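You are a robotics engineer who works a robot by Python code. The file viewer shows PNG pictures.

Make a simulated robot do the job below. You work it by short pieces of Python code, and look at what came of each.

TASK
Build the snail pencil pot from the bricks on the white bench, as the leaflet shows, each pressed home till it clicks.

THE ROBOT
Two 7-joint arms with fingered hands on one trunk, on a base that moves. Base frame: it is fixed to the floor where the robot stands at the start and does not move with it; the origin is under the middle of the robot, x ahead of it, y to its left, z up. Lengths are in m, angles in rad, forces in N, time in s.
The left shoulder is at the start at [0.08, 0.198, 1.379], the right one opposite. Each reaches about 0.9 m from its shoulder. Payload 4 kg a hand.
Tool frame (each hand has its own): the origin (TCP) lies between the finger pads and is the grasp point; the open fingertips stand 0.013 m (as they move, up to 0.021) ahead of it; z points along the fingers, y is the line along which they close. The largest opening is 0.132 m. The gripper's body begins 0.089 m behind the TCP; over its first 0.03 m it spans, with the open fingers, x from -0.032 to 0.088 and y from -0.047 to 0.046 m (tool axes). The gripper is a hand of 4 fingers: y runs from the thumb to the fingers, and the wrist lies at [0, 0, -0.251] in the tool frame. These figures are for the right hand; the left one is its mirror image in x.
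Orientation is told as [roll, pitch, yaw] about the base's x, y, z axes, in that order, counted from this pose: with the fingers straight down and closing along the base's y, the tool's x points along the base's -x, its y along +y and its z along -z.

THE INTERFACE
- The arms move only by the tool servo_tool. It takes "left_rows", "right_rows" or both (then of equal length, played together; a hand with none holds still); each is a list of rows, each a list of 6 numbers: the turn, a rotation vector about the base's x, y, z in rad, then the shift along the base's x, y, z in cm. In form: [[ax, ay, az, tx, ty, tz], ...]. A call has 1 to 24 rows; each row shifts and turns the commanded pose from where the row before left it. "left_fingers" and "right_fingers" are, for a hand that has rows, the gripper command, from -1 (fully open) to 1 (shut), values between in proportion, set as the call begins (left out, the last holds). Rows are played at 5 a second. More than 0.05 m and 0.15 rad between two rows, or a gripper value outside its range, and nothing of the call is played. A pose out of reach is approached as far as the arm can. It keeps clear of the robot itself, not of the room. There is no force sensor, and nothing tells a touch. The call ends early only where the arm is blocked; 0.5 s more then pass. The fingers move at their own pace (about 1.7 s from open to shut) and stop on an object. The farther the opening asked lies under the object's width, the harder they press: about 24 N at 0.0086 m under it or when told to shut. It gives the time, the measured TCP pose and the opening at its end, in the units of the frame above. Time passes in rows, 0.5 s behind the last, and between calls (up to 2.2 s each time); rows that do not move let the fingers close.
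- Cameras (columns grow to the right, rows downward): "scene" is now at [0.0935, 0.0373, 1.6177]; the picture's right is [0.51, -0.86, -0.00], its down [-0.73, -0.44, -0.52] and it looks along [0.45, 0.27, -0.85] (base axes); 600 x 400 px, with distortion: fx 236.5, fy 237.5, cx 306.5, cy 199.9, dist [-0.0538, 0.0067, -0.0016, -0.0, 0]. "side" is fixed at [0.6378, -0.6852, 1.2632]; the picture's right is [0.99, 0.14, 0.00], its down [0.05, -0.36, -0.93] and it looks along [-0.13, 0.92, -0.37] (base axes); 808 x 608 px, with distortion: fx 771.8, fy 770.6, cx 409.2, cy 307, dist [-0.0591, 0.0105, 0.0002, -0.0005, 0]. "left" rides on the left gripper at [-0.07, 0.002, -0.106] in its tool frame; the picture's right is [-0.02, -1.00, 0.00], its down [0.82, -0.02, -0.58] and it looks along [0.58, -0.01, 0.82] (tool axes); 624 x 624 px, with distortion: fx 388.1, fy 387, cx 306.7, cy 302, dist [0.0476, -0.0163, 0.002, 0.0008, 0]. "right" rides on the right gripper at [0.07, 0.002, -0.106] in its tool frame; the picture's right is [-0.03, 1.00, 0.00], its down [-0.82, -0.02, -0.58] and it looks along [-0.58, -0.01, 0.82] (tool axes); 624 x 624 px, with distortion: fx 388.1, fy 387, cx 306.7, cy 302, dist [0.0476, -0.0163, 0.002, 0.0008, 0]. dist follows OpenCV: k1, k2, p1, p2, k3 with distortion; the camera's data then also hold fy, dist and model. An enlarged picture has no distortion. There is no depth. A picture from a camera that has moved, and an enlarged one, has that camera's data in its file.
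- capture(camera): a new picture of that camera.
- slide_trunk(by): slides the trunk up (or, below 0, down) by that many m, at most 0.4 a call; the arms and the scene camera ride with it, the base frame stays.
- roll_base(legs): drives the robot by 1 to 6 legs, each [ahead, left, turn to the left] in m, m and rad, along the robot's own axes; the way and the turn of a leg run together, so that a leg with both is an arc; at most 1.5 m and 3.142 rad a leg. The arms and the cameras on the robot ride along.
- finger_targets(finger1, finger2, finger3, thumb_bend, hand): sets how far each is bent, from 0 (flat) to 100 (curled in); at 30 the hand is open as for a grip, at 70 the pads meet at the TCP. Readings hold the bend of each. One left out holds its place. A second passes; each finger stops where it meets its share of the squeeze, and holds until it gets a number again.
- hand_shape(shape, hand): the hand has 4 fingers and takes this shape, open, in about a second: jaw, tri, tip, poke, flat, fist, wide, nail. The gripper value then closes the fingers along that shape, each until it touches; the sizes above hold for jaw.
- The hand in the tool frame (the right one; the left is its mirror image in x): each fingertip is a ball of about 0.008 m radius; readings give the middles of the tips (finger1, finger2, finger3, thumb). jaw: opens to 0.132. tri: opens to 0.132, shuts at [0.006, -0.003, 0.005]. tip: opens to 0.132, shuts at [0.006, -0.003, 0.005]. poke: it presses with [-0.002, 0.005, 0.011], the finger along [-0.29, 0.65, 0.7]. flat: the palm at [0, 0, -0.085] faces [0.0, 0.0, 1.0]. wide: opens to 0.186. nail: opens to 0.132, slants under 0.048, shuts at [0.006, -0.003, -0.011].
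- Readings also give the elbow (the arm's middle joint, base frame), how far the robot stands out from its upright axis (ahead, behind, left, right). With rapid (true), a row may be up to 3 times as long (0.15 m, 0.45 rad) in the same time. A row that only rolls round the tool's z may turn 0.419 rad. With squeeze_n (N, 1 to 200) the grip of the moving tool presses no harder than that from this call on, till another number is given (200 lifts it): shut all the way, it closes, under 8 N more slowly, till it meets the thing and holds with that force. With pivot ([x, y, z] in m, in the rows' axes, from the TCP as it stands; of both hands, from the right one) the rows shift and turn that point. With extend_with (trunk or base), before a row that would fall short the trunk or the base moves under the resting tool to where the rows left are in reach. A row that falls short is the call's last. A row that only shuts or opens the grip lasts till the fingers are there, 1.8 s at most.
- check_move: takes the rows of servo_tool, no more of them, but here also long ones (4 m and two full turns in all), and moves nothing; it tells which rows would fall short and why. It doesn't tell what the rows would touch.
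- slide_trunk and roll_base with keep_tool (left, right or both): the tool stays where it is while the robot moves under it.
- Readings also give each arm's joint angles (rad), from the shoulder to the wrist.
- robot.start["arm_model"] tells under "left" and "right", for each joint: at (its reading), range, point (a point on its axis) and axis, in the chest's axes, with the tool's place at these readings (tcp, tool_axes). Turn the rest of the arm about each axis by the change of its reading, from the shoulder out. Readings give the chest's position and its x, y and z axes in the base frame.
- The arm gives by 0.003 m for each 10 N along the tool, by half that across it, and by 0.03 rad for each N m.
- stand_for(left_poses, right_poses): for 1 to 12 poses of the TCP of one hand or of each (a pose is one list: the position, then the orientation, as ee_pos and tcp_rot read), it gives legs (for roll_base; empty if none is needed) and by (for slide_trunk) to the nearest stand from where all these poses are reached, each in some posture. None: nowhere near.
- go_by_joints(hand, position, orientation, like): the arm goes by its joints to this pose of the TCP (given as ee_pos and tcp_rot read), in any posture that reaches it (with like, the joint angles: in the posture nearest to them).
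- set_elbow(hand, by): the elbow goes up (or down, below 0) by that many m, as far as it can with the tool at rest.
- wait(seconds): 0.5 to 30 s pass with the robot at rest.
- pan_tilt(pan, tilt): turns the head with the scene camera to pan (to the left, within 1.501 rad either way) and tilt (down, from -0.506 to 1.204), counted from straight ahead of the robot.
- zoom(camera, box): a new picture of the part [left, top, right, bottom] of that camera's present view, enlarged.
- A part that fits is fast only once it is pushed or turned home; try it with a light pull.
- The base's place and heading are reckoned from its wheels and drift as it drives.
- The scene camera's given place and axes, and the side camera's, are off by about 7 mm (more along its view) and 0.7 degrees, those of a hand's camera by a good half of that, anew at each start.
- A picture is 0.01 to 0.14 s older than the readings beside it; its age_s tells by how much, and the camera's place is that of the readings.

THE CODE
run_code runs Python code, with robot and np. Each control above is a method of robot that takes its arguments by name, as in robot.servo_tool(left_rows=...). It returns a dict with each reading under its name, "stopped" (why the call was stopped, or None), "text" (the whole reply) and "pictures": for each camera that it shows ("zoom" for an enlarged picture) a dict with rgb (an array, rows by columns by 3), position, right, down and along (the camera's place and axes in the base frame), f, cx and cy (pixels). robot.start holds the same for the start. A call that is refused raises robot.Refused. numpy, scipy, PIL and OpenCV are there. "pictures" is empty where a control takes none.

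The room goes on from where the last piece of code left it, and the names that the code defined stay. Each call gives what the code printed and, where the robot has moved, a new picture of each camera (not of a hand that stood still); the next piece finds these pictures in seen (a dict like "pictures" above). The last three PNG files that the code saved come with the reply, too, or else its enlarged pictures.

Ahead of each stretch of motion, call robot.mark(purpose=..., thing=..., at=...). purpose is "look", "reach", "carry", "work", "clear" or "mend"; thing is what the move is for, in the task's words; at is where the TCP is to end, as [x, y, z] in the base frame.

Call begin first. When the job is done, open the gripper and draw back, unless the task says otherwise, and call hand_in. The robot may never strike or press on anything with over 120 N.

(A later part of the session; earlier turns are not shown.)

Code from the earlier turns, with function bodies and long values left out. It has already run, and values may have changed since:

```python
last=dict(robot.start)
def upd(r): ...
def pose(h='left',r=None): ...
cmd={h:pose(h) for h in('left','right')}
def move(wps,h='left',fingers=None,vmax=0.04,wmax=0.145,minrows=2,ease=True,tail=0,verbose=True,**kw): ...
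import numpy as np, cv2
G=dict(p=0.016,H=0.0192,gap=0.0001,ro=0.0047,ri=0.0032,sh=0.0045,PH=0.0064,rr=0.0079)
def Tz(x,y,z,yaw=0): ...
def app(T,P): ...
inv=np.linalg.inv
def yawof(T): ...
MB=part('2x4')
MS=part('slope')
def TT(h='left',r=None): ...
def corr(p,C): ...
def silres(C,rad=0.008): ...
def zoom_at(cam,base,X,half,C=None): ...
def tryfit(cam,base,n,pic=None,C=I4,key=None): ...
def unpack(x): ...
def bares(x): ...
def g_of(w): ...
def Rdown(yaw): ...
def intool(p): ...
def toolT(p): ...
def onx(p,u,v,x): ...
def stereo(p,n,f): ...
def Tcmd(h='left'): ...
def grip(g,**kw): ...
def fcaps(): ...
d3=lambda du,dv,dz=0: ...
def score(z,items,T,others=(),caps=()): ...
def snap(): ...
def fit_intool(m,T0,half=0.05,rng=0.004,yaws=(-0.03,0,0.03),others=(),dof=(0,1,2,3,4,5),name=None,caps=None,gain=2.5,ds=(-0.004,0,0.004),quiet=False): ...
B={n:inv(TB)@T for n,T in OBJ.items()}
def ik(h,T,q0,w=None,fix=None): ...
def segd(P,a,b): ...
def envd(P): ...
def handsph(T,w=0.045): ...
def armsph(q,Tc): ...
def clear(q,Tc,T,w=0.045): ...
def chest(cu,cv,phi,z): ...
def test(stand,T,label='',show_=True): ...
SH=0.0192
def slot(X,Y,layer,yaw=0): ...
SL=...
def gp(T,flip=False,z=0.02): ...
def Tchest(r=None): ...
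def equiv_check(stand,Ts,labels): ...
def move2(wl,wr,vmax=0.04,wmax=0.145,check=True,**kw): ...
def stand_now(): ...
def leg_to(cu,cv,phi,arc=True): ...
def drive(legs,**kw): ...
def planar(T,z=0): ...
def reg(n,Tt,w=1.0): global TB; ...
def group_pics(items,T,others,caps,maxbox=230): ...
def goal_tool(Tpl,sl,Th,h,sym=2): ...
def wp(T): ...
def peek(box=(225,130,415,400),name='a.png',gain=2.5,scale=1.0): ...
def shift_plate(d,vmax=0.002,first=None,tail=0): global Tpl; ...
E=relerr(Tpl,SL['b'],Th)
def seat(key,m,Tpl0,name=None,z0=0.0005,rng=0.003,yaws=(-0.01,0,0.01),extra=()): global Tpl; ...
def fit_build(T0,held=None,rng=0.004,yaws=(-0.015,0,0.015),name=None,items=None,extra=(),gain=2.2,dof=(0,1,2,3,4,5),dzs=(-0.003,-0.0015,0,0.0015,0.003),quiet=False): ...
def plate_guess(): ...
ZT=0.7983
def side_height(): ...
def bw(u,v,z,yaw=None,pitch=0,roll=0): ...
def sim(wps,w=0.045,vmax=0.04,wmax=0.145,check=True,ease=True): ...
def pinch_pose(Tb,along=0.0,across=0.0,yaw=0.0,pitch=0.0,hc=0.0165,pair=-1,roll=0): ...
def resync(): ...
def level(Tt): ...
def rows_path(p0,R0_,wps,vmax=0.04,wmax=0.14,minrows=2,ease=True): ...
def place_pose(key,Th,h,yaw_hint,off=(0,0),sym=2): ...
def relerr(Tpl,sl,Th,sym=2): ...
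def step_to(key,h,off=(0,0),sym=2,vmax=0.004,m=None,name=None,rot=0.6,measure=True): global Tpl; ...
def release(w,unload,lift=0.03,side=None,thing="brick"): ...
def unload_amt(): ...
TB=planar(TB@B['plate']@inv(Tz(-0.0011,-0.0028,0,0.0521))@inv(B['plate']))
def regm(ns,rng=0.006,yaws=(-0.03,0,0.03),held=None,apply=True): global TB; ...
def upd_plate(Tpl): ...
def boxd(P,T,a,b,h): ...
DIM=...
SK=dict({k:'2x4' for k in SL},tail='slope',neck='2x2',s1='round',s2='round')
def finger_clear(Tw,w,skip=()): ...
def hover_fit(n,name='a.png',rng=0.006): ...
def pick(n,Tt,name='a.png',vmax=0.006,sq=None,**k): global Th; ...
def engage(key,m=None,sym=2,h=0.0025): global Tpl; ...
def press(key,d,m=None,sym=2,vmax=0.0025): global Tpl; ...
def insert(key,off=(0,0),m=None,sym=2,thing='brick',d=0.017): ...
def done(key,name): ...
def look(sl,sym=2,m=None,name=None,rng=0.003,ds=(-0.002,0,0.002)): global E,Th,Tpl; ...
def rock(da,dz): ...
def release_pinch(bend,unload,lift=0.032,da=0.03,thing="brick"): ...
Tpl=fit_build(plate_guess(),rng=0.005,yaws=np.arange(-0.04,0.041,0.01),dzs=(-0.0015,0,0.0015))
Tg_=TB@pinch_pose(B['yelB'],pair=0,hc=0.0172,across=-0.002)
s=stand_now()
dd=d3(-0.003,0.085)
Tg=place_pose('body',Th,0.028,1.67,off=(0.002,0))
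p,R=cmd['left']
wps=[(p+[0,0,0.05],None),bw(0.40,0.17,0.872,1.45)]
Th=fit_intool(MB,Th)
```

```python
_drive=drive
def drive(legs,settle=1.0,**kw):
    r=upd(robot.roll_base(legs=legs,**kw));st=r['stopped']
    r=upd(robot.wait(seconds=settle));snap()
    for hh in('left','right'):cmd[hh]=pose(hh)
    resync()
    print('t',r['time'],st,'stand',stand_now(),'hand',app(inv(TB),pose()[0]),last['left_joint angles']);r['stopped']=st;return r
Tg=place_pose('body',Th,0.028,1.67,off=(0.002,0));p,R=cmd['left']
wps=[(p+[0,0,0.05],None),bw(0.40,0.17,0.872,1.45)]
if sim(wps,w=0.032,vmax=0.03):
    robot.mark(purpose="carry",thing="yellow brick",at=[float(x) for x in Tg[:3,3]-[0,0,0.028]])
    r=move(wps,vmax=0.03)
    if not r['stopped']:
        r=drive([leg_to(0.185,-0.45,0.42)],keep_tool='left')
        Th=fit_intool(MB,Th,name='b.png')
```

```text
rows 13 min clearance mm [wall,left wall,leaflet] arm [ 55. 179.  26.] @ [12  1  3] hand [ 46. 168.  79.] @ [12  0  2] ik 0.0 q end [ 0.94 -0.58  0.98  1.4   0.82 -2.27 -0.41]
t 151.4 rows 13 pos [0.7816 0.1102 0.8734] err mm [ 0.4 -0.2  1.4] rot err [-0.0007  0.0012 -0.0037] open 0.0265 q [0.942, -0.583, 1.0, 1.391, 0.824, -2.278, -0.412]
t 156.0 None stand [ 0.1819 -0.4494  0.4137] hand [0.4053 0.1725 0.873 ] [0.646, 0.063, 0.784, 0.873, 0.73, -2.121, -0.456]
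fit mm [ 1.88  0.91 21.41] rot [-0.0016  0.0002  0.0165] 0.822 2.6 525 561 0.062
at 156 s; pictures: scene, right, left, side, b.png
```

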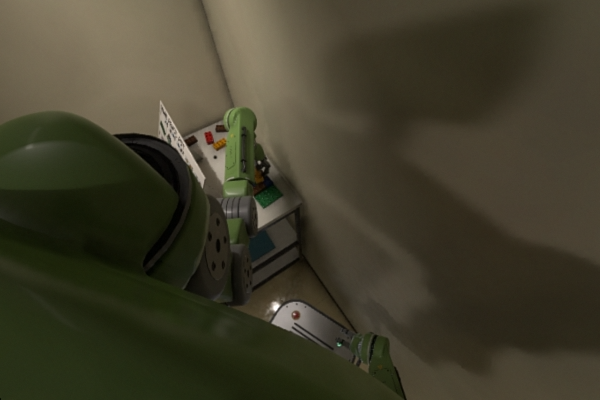

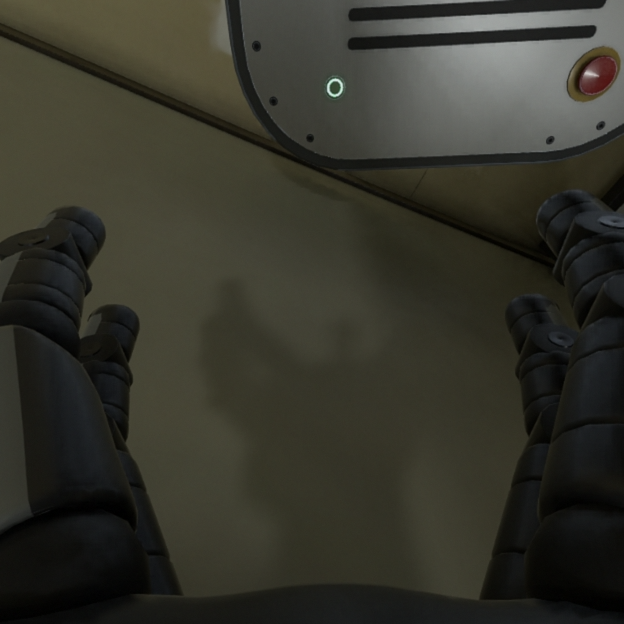

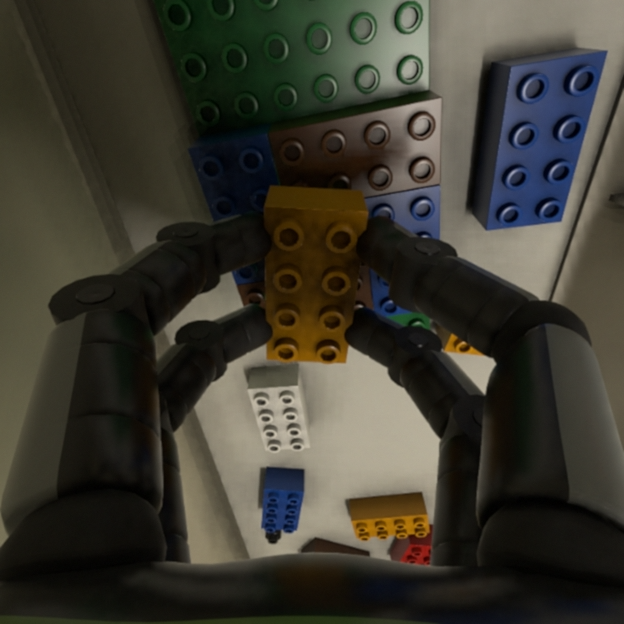

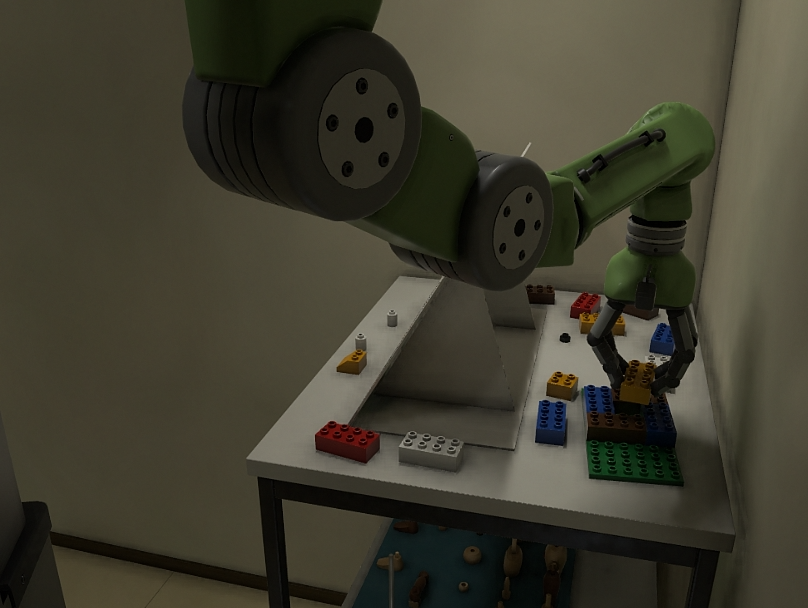

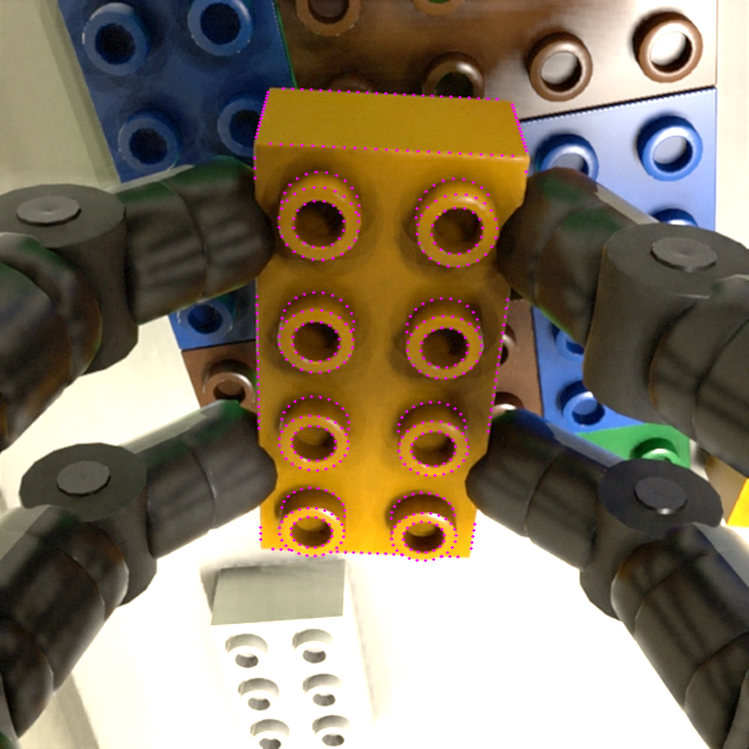

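```python
def rereg(held=None,rng=0.0075):
    global Tpl
    Tpl=fit_build(plate_guess(),held=held,rng=rng,yaws=np.arange(-0.03,0.031,0.01),dzs=(-0.0015,0,0.0015));reg('plate',Tpl);print(stand_now())
rereg((MB,Th));regm(['whiteFar','blueMid'],held=(MB,Th),apply=False)
Tg=place_pose('body',Th,0.026,1.67,off=(0.0025,0));p,R=cmd['left']
wps=[(np.r_[Tg[:2,3],p[2]-0.004],Tg[:3,:3]),wp(Tg)]
if sim(wps,w=0.032,vmax=0.02):
    r=move(wps,vmax=0.02,tail=2)
    if not r['stopped']:
        Tpl=plate_guess();look(SL['body'],name='a.png',rng=0.005)
```

```text
build fit: moved mm [-0.62  2.23  1.68] rot [ 0.004  -0.0076 -0.0089] 2.93 4 2086 2212 0.084 
re-register by plate [-0.6  2.2] -0.0089
[ 0.1852 -0.4522  0.4226]
whiteFar offset mm [0.9 1.6] 0.0002
blueMid offset mm [ 0.1 -0.8] -0.0015
bench shift mm [0.5 0.4] turn 0.0035
rows 9 min clearance mm [wall,left wall,leaflet] arm [ 50. 402.  71.] @ [5 0 0] hand [ 41. 406. 109.] @ [5 0 0] ik 0.0 q end [ 0.54 -0.24  0.93  1.04  0.73 -2.13 -0.11]
t 158.2 rows 11 pos [0.7785 0.0314 0.8521] err mm [ 1.7  0.2 -0.7] rot err [ 0.0023  0.0054 -0.0018] open 0.0265 q [0.538, -0.25, 0.939, 1.023, 0.724, -2.122, -0.113]
build fit: moved mm [-1.6   1.09 -0.58] rot [ 0.0011 -0.0062 -0.001 ] 2.08 4 2723 2850 0.064 
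fit mm [ 1.82  0.8  21.3 ] rot [0.0023 0.0002 0.0161] 0.953 1.61 513 561 0.07
held vs slot (plate axes): mm [ 4.05  0.47 25.56] rot [-0.0104  0.0083 -0.0004]
plate in bench [0.3991 0.1599 0.7977] tips in part [[-19.7, -20.7, 16.7], [17.3, -20.7, 18.0], [15.7, 20.6, 17.3], [-21.5, 19.8, 16.8]]
at 158 s; pictures: scene, left, side, a.png
```

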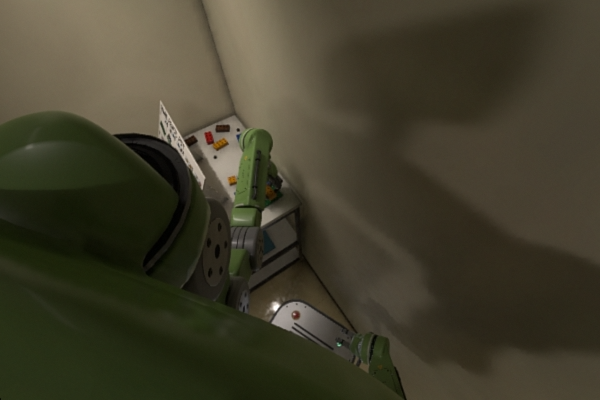

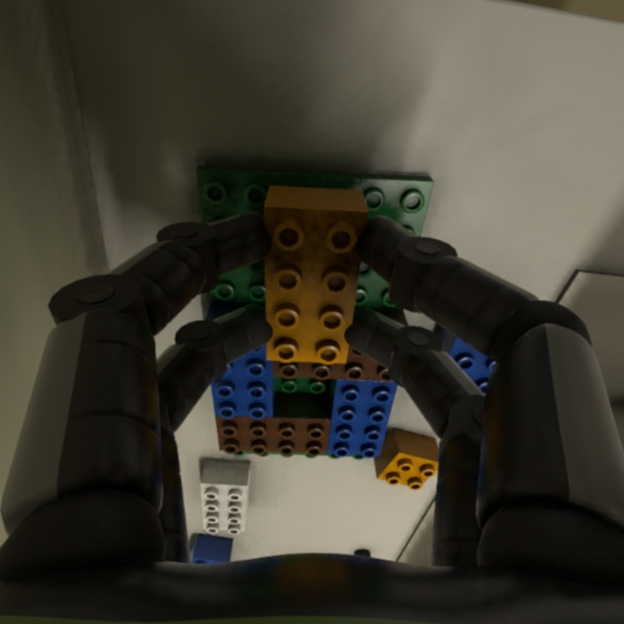

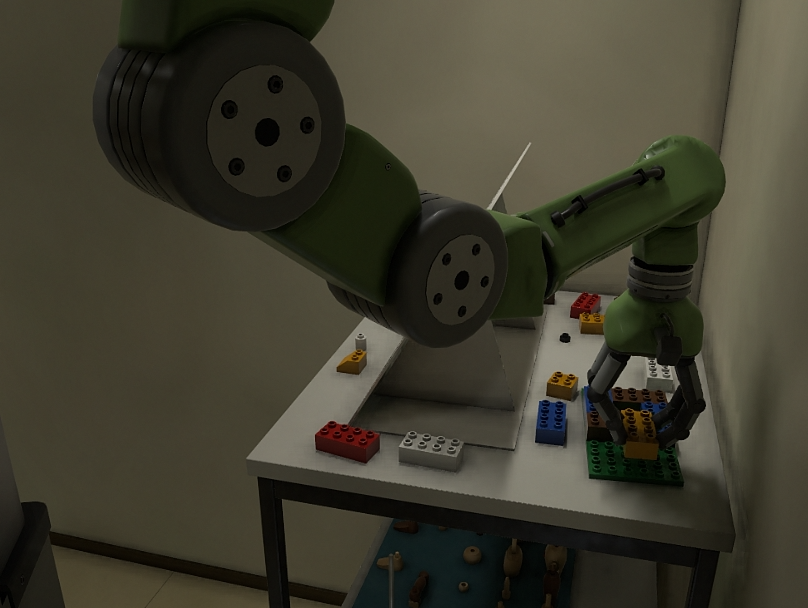

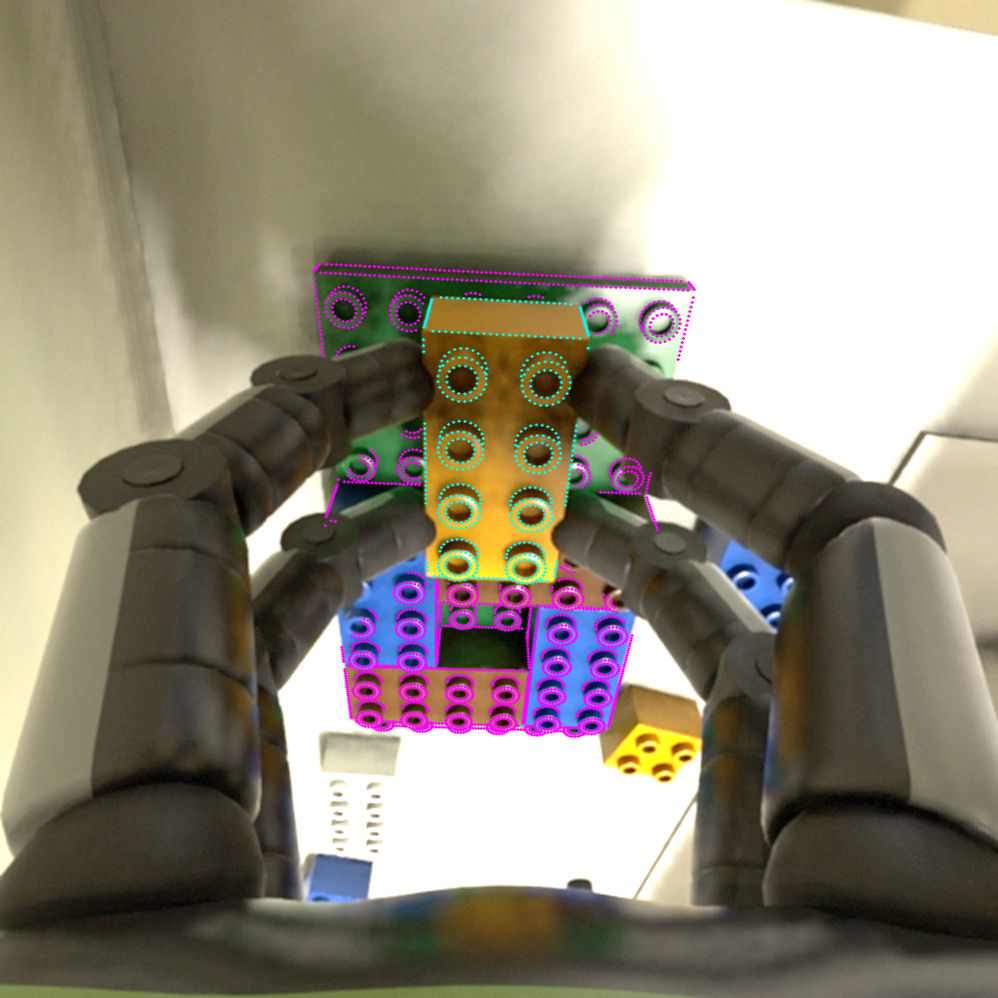

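```python
insert('body',off=(0.0015,0),thing='yellow brick');seat('body',MB,Tpl,name='a.png')
```

```text
plate at [0.3991 0.1599] -1.4701 z 0.7977
t 160.5 rows 7 pos [0.7775 0.0332 0.8344] err mm [ 1.1 -0.5  0.7] rot err [ 0.0003  0.0026 -0.0021] open 0.0265 q [0.546, -0.225, 0.887, 1.007, 0.695, -2.054, -0.159]
build fit: moved mm [-1.49 -0.17 -0.09] rot [0.0007 0.0015 0.0003] 1.61 4 2869 2990 0.067 
fit mm [ 1.78  0.78 21.26] rot [ 0.0032 -0.0006  0.0155] 0.963 1.63 517 561 0.074
held vs slot (plate axes): mm [3.   0.14 6.73] rot [-0.0057  0.001   0.0002]
plate in bench [0.3985 0.1605 0.7989] tips in part [[-19.7, -20.7, 16.6], [17.3, -20.7, 18.0], [15.7, 20.6, 17.2], [-21.5, 19.8, 16.7]]
off, stop
build fit: moved mm [ 0.01 -0.   -0.  ] rot [ 0.     -0.0001  0.    ] 1.8 4 2895 3050 0.066 
body height mm 3.54 (res 0.124 ) free fit [-2.36  0.08  1.06] [0.0072 0.0391 0.0023] 283 532 0.1
at 160 s; pictures: scene, left, side, a.png
```

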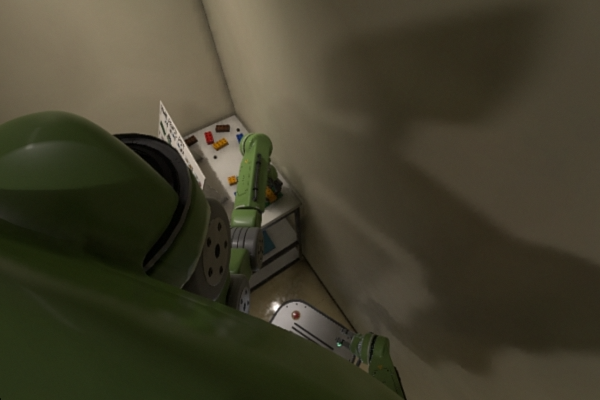

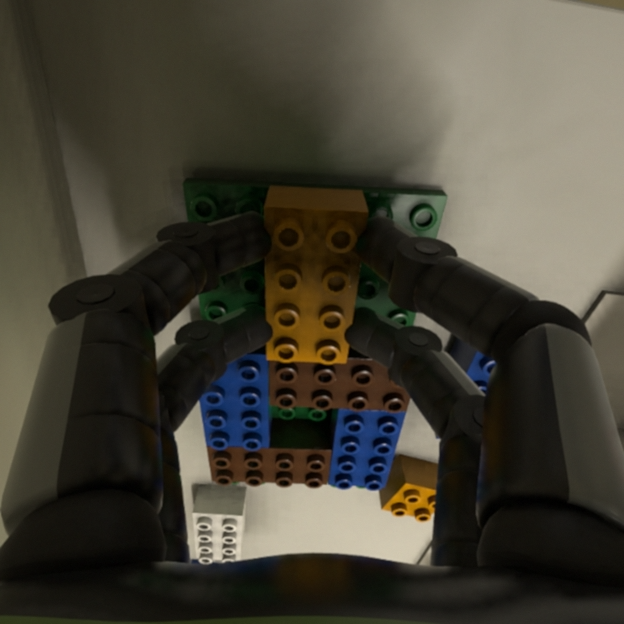

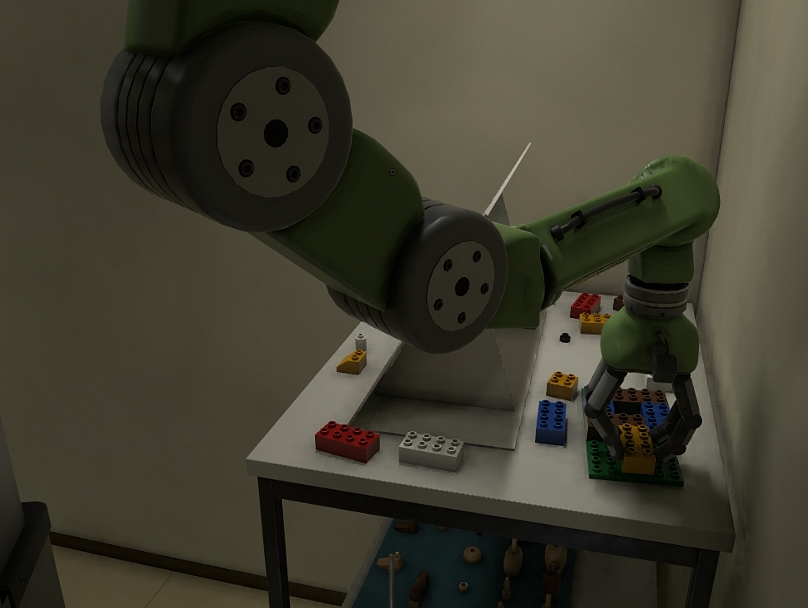

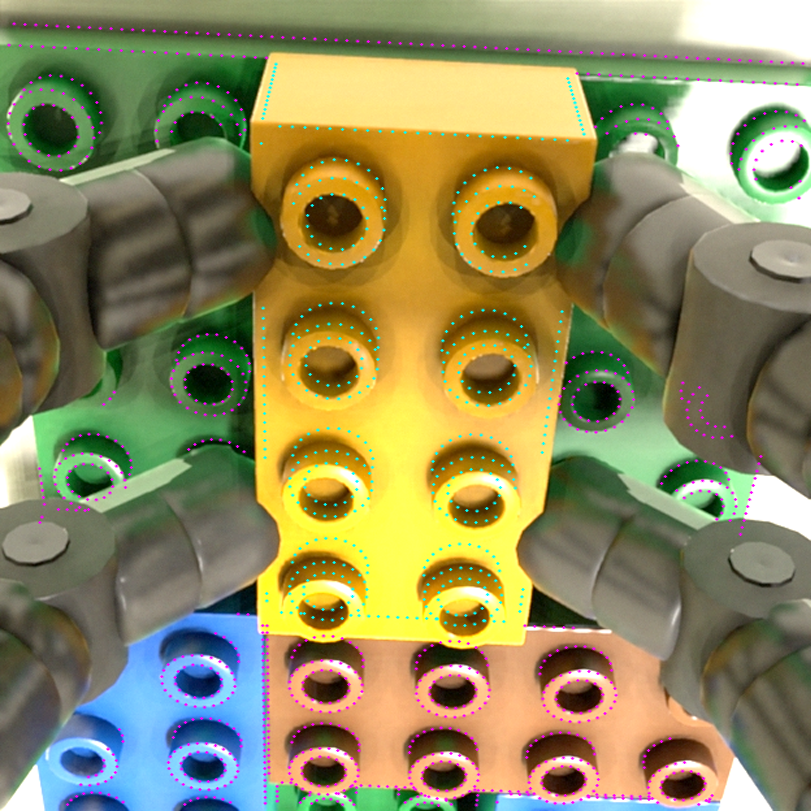

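```python
def finish(key,m=None,sym=2,thing='brick',d=0.017):
    global Tpl
    robot.mark(purpose="work",thing=thing,at=[float(x) for x in cmd['left'][0]-[0,0,E[2,3]]])
    if np.linalg.norm(E[:2,3])>0.0018:
        e=E[:3,3];shift_plate([-e[0]*0.85,-e[1]*0.85,0.0056-e[2]],vmax=0.0012,tail=1);look(SL[key],sym,m)
    if not engage(key,m,sym):
        if np.linalg.norm(E[:2,3])<0.002 and E[2,3]<0.005:
            e=E[:3,3];shift_plate([-e[0],-e[1],0],vmax=0.0008,tail=1);look(SL[key],sym,m)
        if not(np.linalg.norm(E[:2,3])<0.0007 and E[2,3]<0.0042):print('not square, stop');return
    upd_plate(Tpl)
    return press(key,d,m,sym)
def insert(key,off=(0,0),m=None,sym=2,thing='brick',d=0.017):
    upd_plate(Tpl)
    step_to(key,0.0065,off=off,m=m,sym=sym)
    if np.linalg.norm(E[:2,3])>0.004 or abs(E[2,3]-0.0065)>0.002:print('off, stop');return
    return finish(key,m,sym,thing,d)
look(SL['body'])
h=finish('body',thing='yellow brick')
if h is not None:seat('body',MB,Tpl,name='a.png')
else:peek()
```

```text
build fit: moved mm [-0.01  0.01 -0.  ] rot [0.0002 0.     0.    ] 2.08 4 2874 2992 0.068 
fit mm [ 1.78  0.75 21.24] rot [ 0.0043 -0.0005  0.0156] 0.947 1.64 516 561 0.077
held vs slot (plate axes): mm [3.01 0.11 6.76] rot [-0.007   0.0011 -0.    ]
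plate in bench [0.3985 0.1605 0.7989] tips in part [[-19.7, -20.7, 16.6], [17.3, -20.7, 18.0], [15.7, 20.6, 17.2], [-21.5, 19.8, 16.6]]
t 161.6 rows 4 pos [0.7779 0.035  0.8334] err mm [ 1.5 -1.3  0.8] rot err [ 0.0003  0.0026 -0.0021] open 0.0265 q [0.55, -0.218, 0.881, 1.002, 0.691, -2.049, -0.166]
build fit: moved mm [-0.06  0.28 -0.61] rot [-0.0007 -0.0002  0.0001] 1.72 4 2840 2958 0.062 
fit mm [ 1.73  0.77 21.21] rot [ 0.0036 -0.0015  0.0155] 0.966 1.65 522 561 0.073
held vs slot (plate axes): mm [ 0.55 -0.26  6.24] rot [-0.0057  0.0004  0.    ]
plate in bench [0.3993 0.1599 0.7984] tips in part [[-19.6, -20.7, 16.6], [17.4, -20.7, 18.0], [15.7, 20.6, 17.2], [-21.5, 19.8, 16.6]]
t 162.7 rows 5 pos [0.7787 0.0348 0.8315] err mm [ 2.  -2.   2.7] rot err [ 0.0003  0.0016 -0.0021] open 0.0265 q [0.552, -0.211, 0.871, 0.997, 0.684, -2.037, -0.173]
build fit: moved mm [-0.07 -0.13  0.04] rot [-0.0009 -0.0003  0.0011] 1.67 4 2912 3027 0.066 
fit mm [ 1.74  0.71 21.15] rot [-0.0009 -0.0024  0.0135] 0.976 1.8 518 562 0.073
held vs slot (plate axes): mm [ 0.04 -0.03  3.51] rot [-0.0003 -0.0002  0.0009]
plate in bench [0.3998 0.1593 0.7993] tips in part [[-19.7, -20.8, 16.4], [16.1, -19.9, 17.2], [15.8, 20.5, 16.4], [-21.5, 19.7, 16.6]]
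plate at [0.3998 0.1593] -1.4688 z 0.7993
t 164.4 rows 8 pos [0.7762 0.0355 0.8248] err mm [-0.5 -1.3 13. ] rot err [ 0.0102 -0.0026 -0.0011] open 0.0272 q [0.552, -0.194, 0.848, 0.984, 0.665, -2.004, -0.192]
build fit: moved mm [-0.61 -2.78 -0.87] rot [ 0.005  -0.0041  0.0016] 1.93 4 2814 2922 0.072 
fit mm [ 1.65  0.55 20.18] rot [-0.0004 -0.0079  0.0128] 0.956 1.72 508 552 0.071
held vs slot (plate axes): mm [-0.12  0.03 -0.17] rot [0.0024 0.0013 0.001 ]
plate in bench [0.397  0.1596 0.7974] tips in part [[-19.7, -20.9, 15.3], [16.1, -20.1, 16.3], [15.2, 20.5, 16.0], [-21.4, 19.6, 15.5]]
build fit: moved mm [-0.   -0.01  0.01] rot [-0. -0. -0.] 1.86 4 2779 2887 0.069 
body height mm -0.05 (res 0.062 ) free fit [0.27 0.06 0.23] [ 0.0025 -0.0035  0.0011] 510 544 0.066
at 164 s; pictures: scene, left, side, a.png
```

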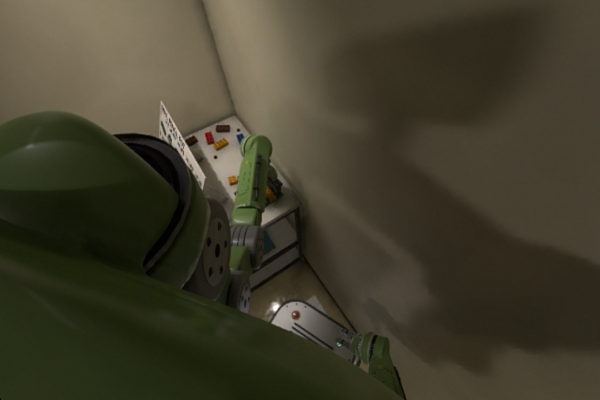

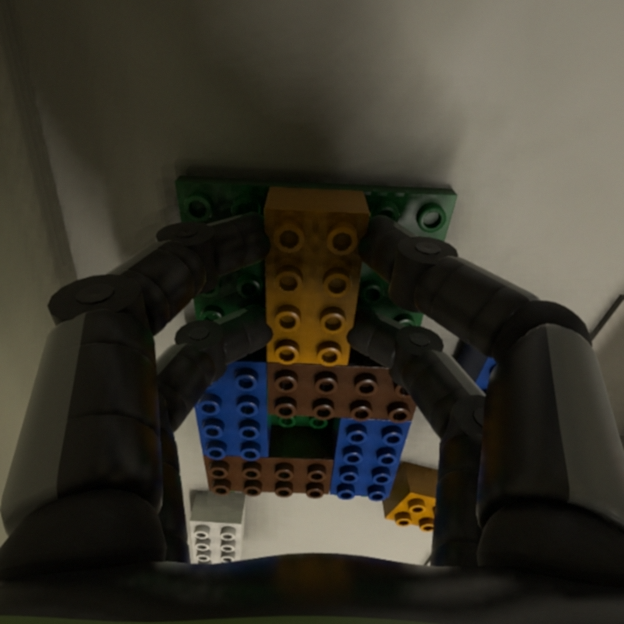

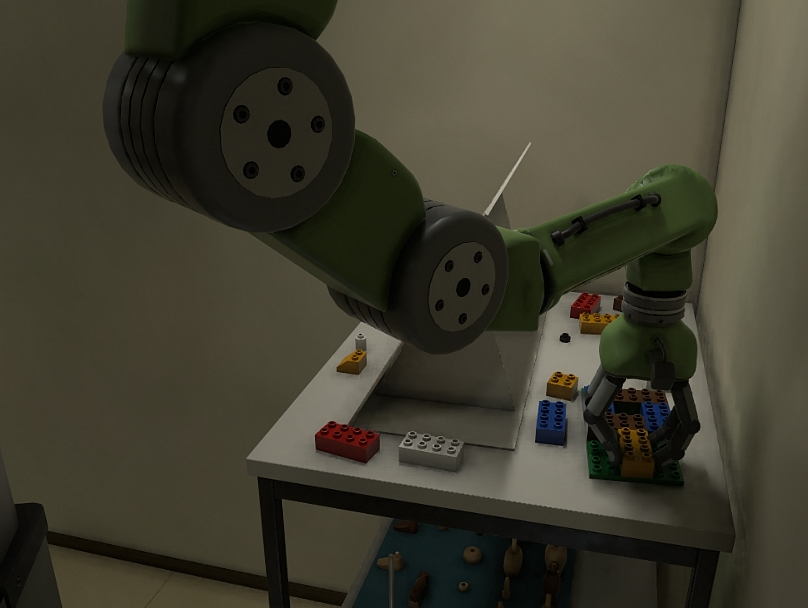

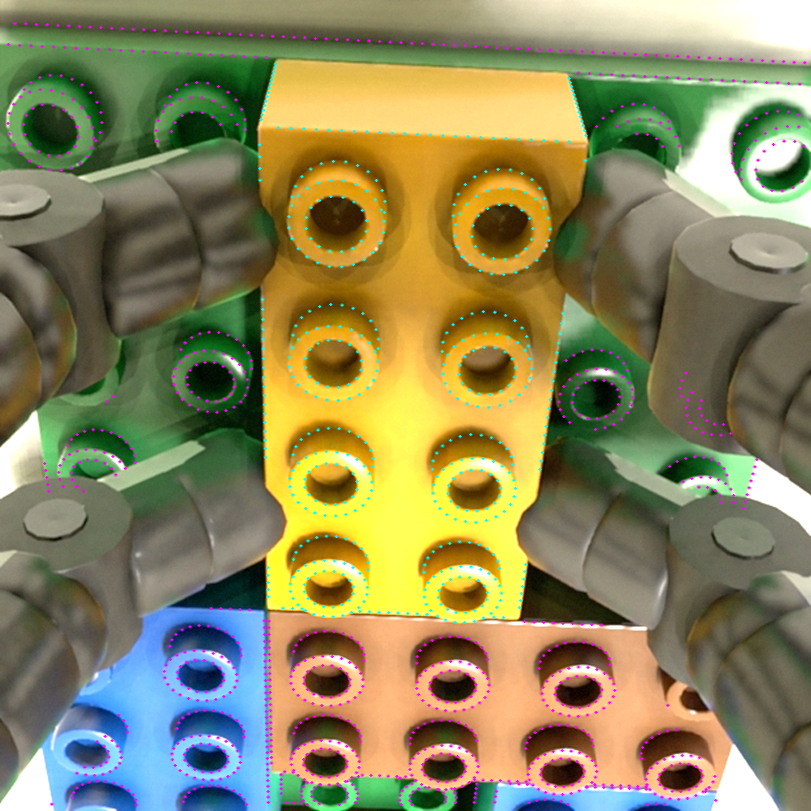

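```python
import inspect, types
names=[k for k,v in globals().items() if isinstance(v,types.FunctionType)]
release(0.044,unload_amt(),lift=0.032,thing="yellow brick"); done('body','yelB')
snap();Tpl=fit_build(plate_guess(),rng=0.005,yaws=np.arange(-0.04,0.041,0.01),dzs=(-0.0015,0,0.0015),name='a.png');upd_plate(Tpl)
print(inv(TB)@TT(), last['left_joint angles'], stand_now())
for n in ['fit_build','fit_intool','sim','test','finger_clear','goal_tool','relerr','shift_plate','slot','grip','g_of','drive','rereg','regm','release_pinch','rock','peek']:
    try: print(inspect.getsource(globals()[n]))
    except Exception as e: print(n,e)
```

```text
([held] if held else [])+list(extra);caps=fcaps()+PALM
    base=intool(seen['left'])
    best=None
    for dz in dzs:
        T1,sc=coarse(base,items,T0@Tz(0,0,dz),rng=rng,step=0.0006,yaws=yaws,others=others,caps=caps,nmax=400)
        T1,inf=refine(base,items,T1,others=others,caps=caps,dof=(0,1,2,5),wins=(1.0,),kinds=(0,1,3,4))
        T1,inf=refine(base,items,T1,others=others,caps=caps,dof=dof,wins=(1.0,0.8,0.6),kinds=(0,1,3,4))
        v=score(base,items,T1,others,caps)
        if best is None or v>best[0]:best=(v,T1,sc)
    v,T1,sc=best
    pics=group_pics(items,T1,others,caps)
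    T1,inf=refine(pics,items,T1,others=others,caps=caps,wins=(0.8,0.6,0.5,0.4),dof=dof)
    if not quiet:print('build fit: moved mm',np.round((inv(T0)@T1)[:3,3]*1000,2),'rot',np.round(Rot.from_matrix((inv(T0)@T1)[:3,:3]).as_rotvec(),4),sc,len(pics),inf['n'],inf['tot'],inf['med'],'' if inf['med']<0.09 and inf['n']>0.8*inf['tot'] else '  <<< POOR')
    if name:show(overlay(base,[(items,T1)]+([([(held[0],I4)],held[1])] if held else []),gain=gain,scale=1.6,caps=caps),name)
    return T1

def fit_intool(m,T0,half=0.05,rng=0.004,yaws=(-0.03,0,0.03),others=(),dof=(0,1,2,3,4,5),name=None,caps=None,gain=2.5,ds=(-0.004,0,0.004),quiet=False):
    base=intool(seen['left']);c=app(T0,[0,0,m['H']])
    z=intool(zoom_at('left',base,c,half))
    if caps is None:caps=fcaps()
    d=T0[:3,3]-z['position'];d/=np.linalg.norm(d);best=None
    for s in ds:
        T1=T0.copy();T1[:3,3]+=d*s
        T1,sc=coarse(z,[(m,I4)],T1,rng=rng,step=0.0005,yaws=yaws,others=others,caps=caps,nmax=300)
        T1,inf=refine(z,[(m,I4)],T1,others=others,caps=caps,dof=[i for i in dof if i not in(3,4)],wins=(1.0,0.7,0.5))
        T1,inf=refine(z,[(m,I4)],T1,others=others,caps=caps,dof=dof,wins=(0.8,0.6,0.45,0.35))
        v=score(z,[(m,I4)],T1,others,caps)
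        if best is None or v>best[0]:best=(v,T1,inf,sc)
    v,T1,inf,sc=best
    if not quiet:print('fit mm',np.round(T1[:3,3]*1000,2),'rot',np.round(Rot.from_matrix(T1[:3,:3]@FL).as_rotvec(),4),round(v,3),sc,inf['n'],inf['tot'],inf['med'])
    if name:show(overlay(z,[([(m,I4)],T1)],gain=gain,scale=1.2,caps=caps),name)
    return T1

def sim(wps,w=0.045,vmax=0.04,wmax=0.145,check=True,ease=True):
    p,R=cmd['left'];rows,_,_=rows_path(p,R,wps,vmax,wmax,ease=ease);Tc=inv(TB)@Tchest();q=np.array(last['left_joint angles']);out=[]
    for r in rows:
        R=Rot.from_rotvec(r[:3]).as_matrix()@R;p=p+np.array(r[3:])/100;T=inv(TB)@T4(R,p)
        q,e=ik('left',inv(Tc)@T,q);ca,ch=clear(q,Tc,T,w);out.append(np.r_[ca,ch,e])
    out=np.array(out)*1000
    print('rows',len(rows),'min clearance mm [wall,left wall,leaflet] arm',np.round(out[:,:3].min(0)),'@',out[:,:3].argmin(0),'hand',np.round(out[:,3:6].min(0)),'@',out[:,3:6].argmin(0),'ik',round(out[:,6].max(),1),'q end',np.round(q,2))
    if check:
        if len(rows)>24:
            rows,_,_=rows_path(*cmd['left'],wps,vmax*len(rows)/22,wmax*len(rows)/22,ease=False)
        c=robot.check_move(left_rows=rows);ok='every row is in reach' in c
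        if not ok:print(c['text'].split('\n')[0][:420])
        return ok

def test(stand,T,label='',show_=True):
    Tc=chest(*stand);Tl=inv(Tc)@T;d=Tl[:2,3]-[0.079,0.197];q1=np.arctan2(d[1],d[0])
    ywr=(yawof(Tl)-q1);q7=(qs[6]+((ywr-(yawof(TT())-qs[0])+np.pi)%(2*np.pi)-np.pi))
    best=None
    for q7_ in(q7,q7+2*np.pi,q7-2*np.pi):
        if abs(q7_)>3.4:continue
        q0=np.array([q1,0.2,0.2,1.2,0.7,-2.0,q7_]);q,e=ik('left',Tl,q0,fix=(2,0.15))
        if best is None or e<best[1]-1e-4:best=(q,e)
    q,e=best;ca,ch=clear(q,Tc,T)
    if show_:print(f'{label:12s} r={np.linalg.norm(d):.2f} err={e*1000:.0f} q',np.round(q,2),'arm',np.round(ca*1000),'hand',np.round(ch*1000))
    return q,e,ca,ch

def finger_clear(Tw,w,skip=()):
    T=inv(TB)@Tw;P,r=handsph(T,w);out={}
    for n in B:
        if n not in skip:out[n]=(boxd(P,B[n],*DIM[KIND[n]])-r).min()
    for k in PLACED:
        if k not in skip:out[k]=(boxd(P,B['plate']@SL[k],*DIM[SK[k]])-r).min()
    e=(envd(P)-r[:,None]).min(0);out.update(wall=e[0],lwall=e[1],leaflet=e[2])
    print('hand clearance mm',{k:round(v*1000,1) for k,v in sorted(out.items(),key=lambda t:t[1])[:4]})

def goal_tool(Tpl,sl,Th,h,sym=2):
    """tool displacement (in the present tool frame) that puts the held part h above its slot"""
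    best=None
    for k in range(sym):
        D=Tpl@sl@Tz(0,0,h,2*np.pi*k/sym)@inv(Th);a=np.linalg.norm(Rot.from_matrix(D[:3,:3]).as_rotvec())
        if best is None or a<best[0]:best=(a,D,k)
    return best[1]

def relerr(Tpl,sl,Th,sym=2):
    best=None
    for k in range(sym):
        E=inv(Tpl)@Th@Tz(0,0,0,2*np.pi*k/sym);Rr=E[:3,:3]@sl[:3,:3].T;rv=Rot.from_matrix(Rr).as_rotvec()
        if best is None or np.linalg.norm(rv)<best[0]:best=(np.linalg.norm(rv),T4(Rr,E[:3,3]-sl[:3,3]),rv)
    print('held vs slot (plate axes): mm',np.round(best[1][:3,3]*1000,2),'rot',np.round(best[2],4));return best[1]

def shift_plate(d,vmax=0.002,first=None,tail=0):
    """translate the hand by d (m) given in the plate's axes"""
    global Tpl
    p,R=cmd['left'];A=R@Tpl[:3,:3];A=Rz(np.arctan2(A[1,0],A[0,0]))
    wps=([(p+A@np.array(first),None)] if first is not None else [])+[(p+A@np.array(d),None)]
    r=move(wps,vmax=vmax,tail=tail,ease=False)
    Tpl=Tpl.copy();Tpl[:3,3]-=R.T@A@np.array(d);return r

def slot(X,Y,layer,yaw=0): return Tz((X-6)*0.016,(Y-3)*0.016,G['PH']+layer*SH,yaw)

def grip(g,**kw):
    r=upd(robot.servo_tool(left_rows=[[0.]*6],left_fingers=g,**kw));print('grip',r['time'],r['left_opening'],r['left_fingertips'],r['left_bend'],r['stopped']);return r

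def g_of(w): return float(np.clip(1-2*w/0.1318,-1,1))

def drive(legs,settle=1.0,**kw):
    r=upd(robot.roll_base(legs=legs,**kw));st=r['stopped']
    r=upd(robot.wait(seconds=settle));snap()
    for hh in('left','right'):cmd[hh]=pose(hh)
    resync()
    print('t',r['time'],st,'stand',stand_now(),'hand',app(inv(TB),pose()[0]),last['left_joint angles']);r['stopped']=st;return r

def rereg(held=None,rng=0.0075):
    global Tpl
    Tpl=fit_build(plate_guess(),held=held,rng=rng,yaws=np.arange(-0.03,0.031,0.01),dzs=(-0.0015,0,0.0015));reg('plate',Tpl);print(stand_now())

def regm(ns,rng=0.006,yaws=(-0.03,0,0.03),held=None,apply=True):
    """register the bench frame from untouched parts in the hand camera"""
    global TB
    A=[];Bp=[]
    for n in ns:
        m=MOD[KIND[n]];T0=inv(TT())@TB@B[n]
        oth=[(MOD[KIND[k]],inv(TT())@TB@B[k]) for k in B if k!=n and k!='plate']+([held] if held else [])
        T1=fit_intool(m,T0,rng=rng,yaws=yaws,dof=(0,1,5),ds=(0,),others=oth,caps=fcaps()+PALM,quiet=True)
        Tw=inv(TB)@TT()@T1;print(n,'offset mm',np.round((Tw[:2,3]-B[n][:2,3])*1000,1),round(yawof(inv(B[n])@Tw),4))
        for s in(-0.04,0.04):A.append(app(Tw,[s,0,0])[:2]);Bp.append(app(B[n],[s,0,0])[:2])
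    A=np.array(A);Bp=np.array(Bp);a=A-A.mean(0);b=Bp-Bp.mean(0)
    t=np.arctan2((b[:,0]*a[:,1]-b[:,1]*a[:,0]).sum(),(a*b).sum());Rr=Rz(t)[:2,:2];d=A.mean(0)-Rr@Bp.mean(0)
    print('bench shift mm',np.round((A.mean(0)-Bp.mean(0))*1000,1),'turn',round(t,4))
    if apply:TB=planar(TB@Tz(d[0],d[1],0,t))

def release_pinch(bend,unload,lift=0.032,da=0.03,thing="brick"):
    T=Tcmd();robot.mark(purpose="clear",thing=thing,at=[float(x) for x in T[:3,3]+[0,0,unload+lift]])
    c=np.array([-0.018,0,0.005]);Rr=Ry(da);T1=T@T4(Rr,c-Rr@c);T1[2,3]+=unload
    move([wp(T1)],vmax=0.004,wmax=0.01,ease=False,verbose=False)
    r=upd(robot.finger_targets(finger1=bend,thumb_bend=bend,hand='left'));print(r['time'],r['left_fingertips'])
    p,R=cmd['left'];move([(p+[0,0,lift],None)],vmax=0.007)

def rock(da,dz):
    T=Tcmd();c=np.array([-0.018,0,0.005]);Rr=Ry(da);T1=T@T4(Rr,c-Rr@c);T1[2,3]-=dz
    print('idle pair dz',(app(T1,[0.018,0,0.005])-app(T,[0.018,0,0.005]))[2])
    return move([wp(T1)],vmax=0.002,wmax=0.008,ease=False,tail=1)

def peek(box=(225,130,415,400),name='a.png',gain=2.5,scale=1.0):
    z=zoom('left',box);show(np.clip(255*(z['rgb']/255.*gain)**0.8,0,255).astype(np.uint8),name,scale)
at 169 s; pictures: scene, left, side, a.png
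```

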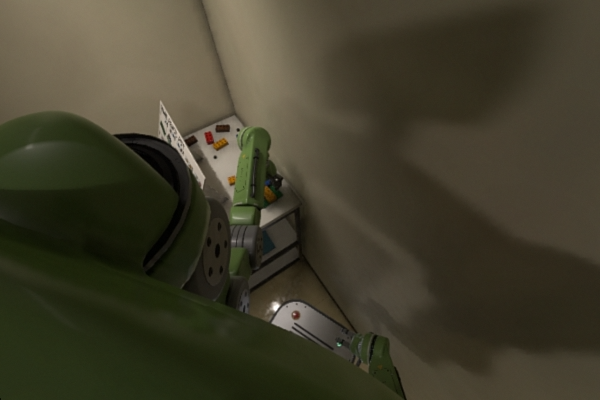

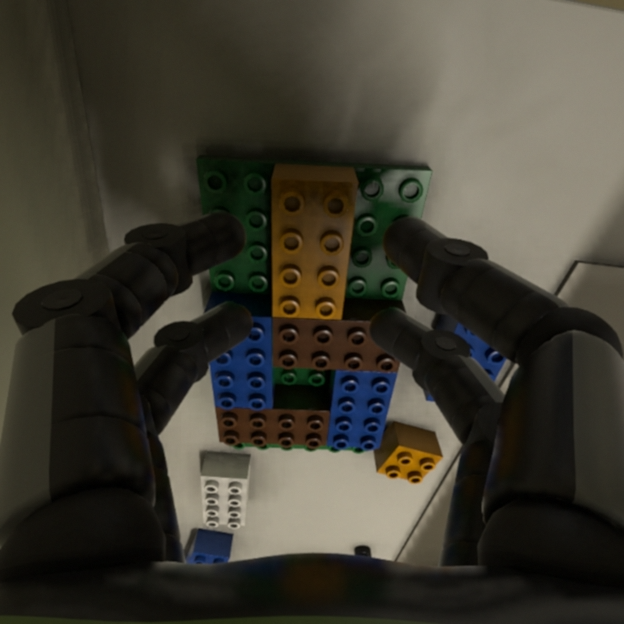

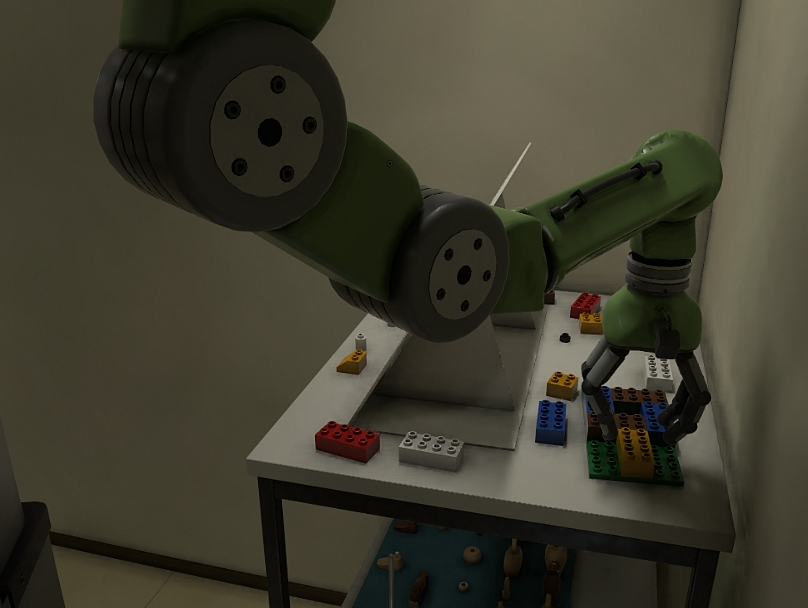

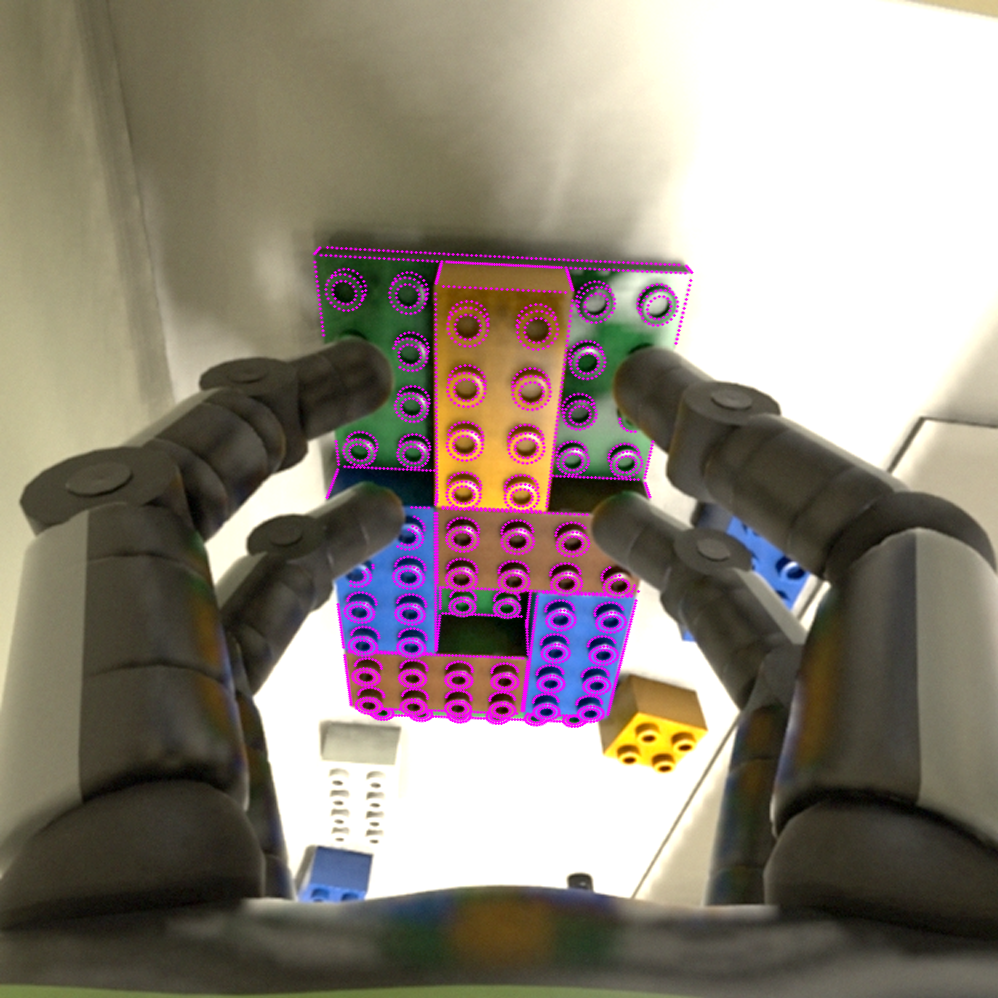

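```python
print(B['plate'][:3,3],yawof(B['plate']))
T=inv(TB)@TT();print(T[:3,3],yawof(T), last['left_joint angles'], stand_now(), last['left_elbow'] if 'left_elbow' in last else list(last.keys()))
print({k:(np.round(v[:3,3],4).tolist(),round(yawof(v),3)) for k,v in SL.items()})
print(SK,DIM,G,SH)
print({k:(v if not hasattr(v,'shape') else v.shape) for k,v in MS.items()})
print({k:(np.round(v[:3,3],4).tolist(),round(yawof(v),3)) for k,v in B.items()})
import os,glob;print(os.getcwd(),glob.glob('*.png'))
```

```text
[0.3978 0.1599 0.7983] -1.4679760659901007
[0.4036 0.0938 0.8562] 1.688173383235579 [0.55, -0.248, 0.956, 1.007, 0.738, -2.131, -0.119] [ 0.1852 -0.4522  0.4226] [0.571, -0.1917, 1.0998]
{'a': ([-0.048, 0.016, 0.0071], 1.571), 'b': ([0.0, 0.032, 0.0071], 0.0), 'c': ([-0.032, -0.032, 0.0071], 0.0), 'd': ([0.016, -0.016, 0.0071], 1.571), 'body': ([0.064, 0.0, 0.0071], 0.0), 'tail': ([-0.08, 0.0, 0.0071], 0.0), 'e': ([0.016, 0.016, 0.0263], 1.571), 'f': ([-0.032, 0.032, 0.0263], 0.0), 'g': ([0.0, -0.032, 0.0263], 0.0), 'h': ([-0.048, -0.016, 0.0263], 1.571), 'i': ([-0.048, 0.016, 0.0455], 1.571), 'j': ([0.0, 0.032, 0.0455], 0.0), 'k': ([-0.032, -0.032, 0.0455], 0.0), 'l': ([0.016, -0.016, 0.0455], 1.571), 'neck': ([0.08, 0.0, 0.0263], 0.0), 'head': ([0.08, 0.0, 0.0455], 1.571), 's1': ([0.088, -0.024, 0.0647], 0.0), 's2': ([0.088, 0.024, 0.0647], 0.0)}
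{'a': '2x4', 'b': '2x4', 'c': '2x4', 'd': '2x4', 'body': '2x4', 'tail': 'slope', 'e': '2x4', 'f': '2x4', 'g': '2x4', 'h': '2x4', 'i': '2x4', 'j': '2x4', 'k': '2x4', 'l': '2x4', 'neck': '2x2', 'head': '2x4', 's1': 'round', 's2': 'round'} {'2x4': (0.032, 0.016, 0.0236), '2x2': (0.016, 0.016, 0.0236), 'slope': (0.016, 0.016, 0.0236), 'round': (0.008, 0.008, 0.0236), 'eye': (0.008, 0.008, 0.011), 'plate': (0.096, 0.048, 0.0115)} {'p': 0.016, 'H': 0.0192, 'gap': 0.00028, 'ro': 0.0046, 'ri': 0.00295, 'sh': 0.00435, 'PH': 0.0071, 'rr': 0.0079} 0.0192
{'P': (380, 3), 'D': (380, 3), 'K': (380,), 'boxes': [((0, -0.01572, 0), (0.01572, 0.01572, 0.0192)), ((-0.01572, -0.01572, 0), (0, 0.01572, 0.0064)), ((-0.0131, -0.01572, 0), (0, 0.01572, 0.008533333333333334)), ((-0.01048, -0.01572, 0), (0, 0.01572, 0.010666666666666666)), ((-0.00786, -0.01572, 0), (0, 0.01572, 0.012799999999999999)), ((-0.00524, -0.01572, 0), (0, 0.01572, 0.014933333333333333)), ((-0.002620000000000001, -0.01572, 0), (0, 0.01572, 0.017066666666666667))], 'cyl': (2, 5), 'H': 0.0192, 'studs': (2, 2)}
{'brownFarL': ([0.2457, 0.5537, 0.7983], 0.154), 'redFar': ([0.3304, 0.5223, 0.7983], 1.362), 'brownFarR': ([0.4079, 0.5436, 0.7983], -0.56), 'yelA': ([0.3575, 0.4549, 0.7983], 0.138), 'blueFar': ([0.448, 0.4238, 0.7983], 1.382), 'whiteFar': ([0.4346, 0.3071, 0.7983], 1.605), 'yel22': ([0.3167, 0.2404, 0.7983], -0.209), 'blueMid': ([0.3109, 0.1478, 0.7983], 1.619), 'redNear': ([0.0994, 0.0466, 0.7983], -0.185), 'whiteNear': ([0.193, 0.0516, 0.7983], -0.058), 'slope': ([0.0381, 0.2376, 0.7983], -0.014), 'round1': ([0.0496, 0.3931, 0.7983], -0.167), 'round2': ([0.0313, 0.2979, 0.7983], 0.204), 'black1': ([0.3077, 0.4022, 0.7983], 0.192), 'black2': ([0.4658, 0.4953, 0.7983], 0.193), 'plate': ([0.3978, 0.1599, 0.7983], -1.468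)}
/workdir/runs/start0 ['leaf_a.png', 'a.png', 'c.png', 'leaf_b.png', 'leaf_d.png', 'leaf_full.png', 'leaf_e.png', 'leaf_c.png', 'b.png']
at 169 s; pictures: none, as the robot has not moved
```

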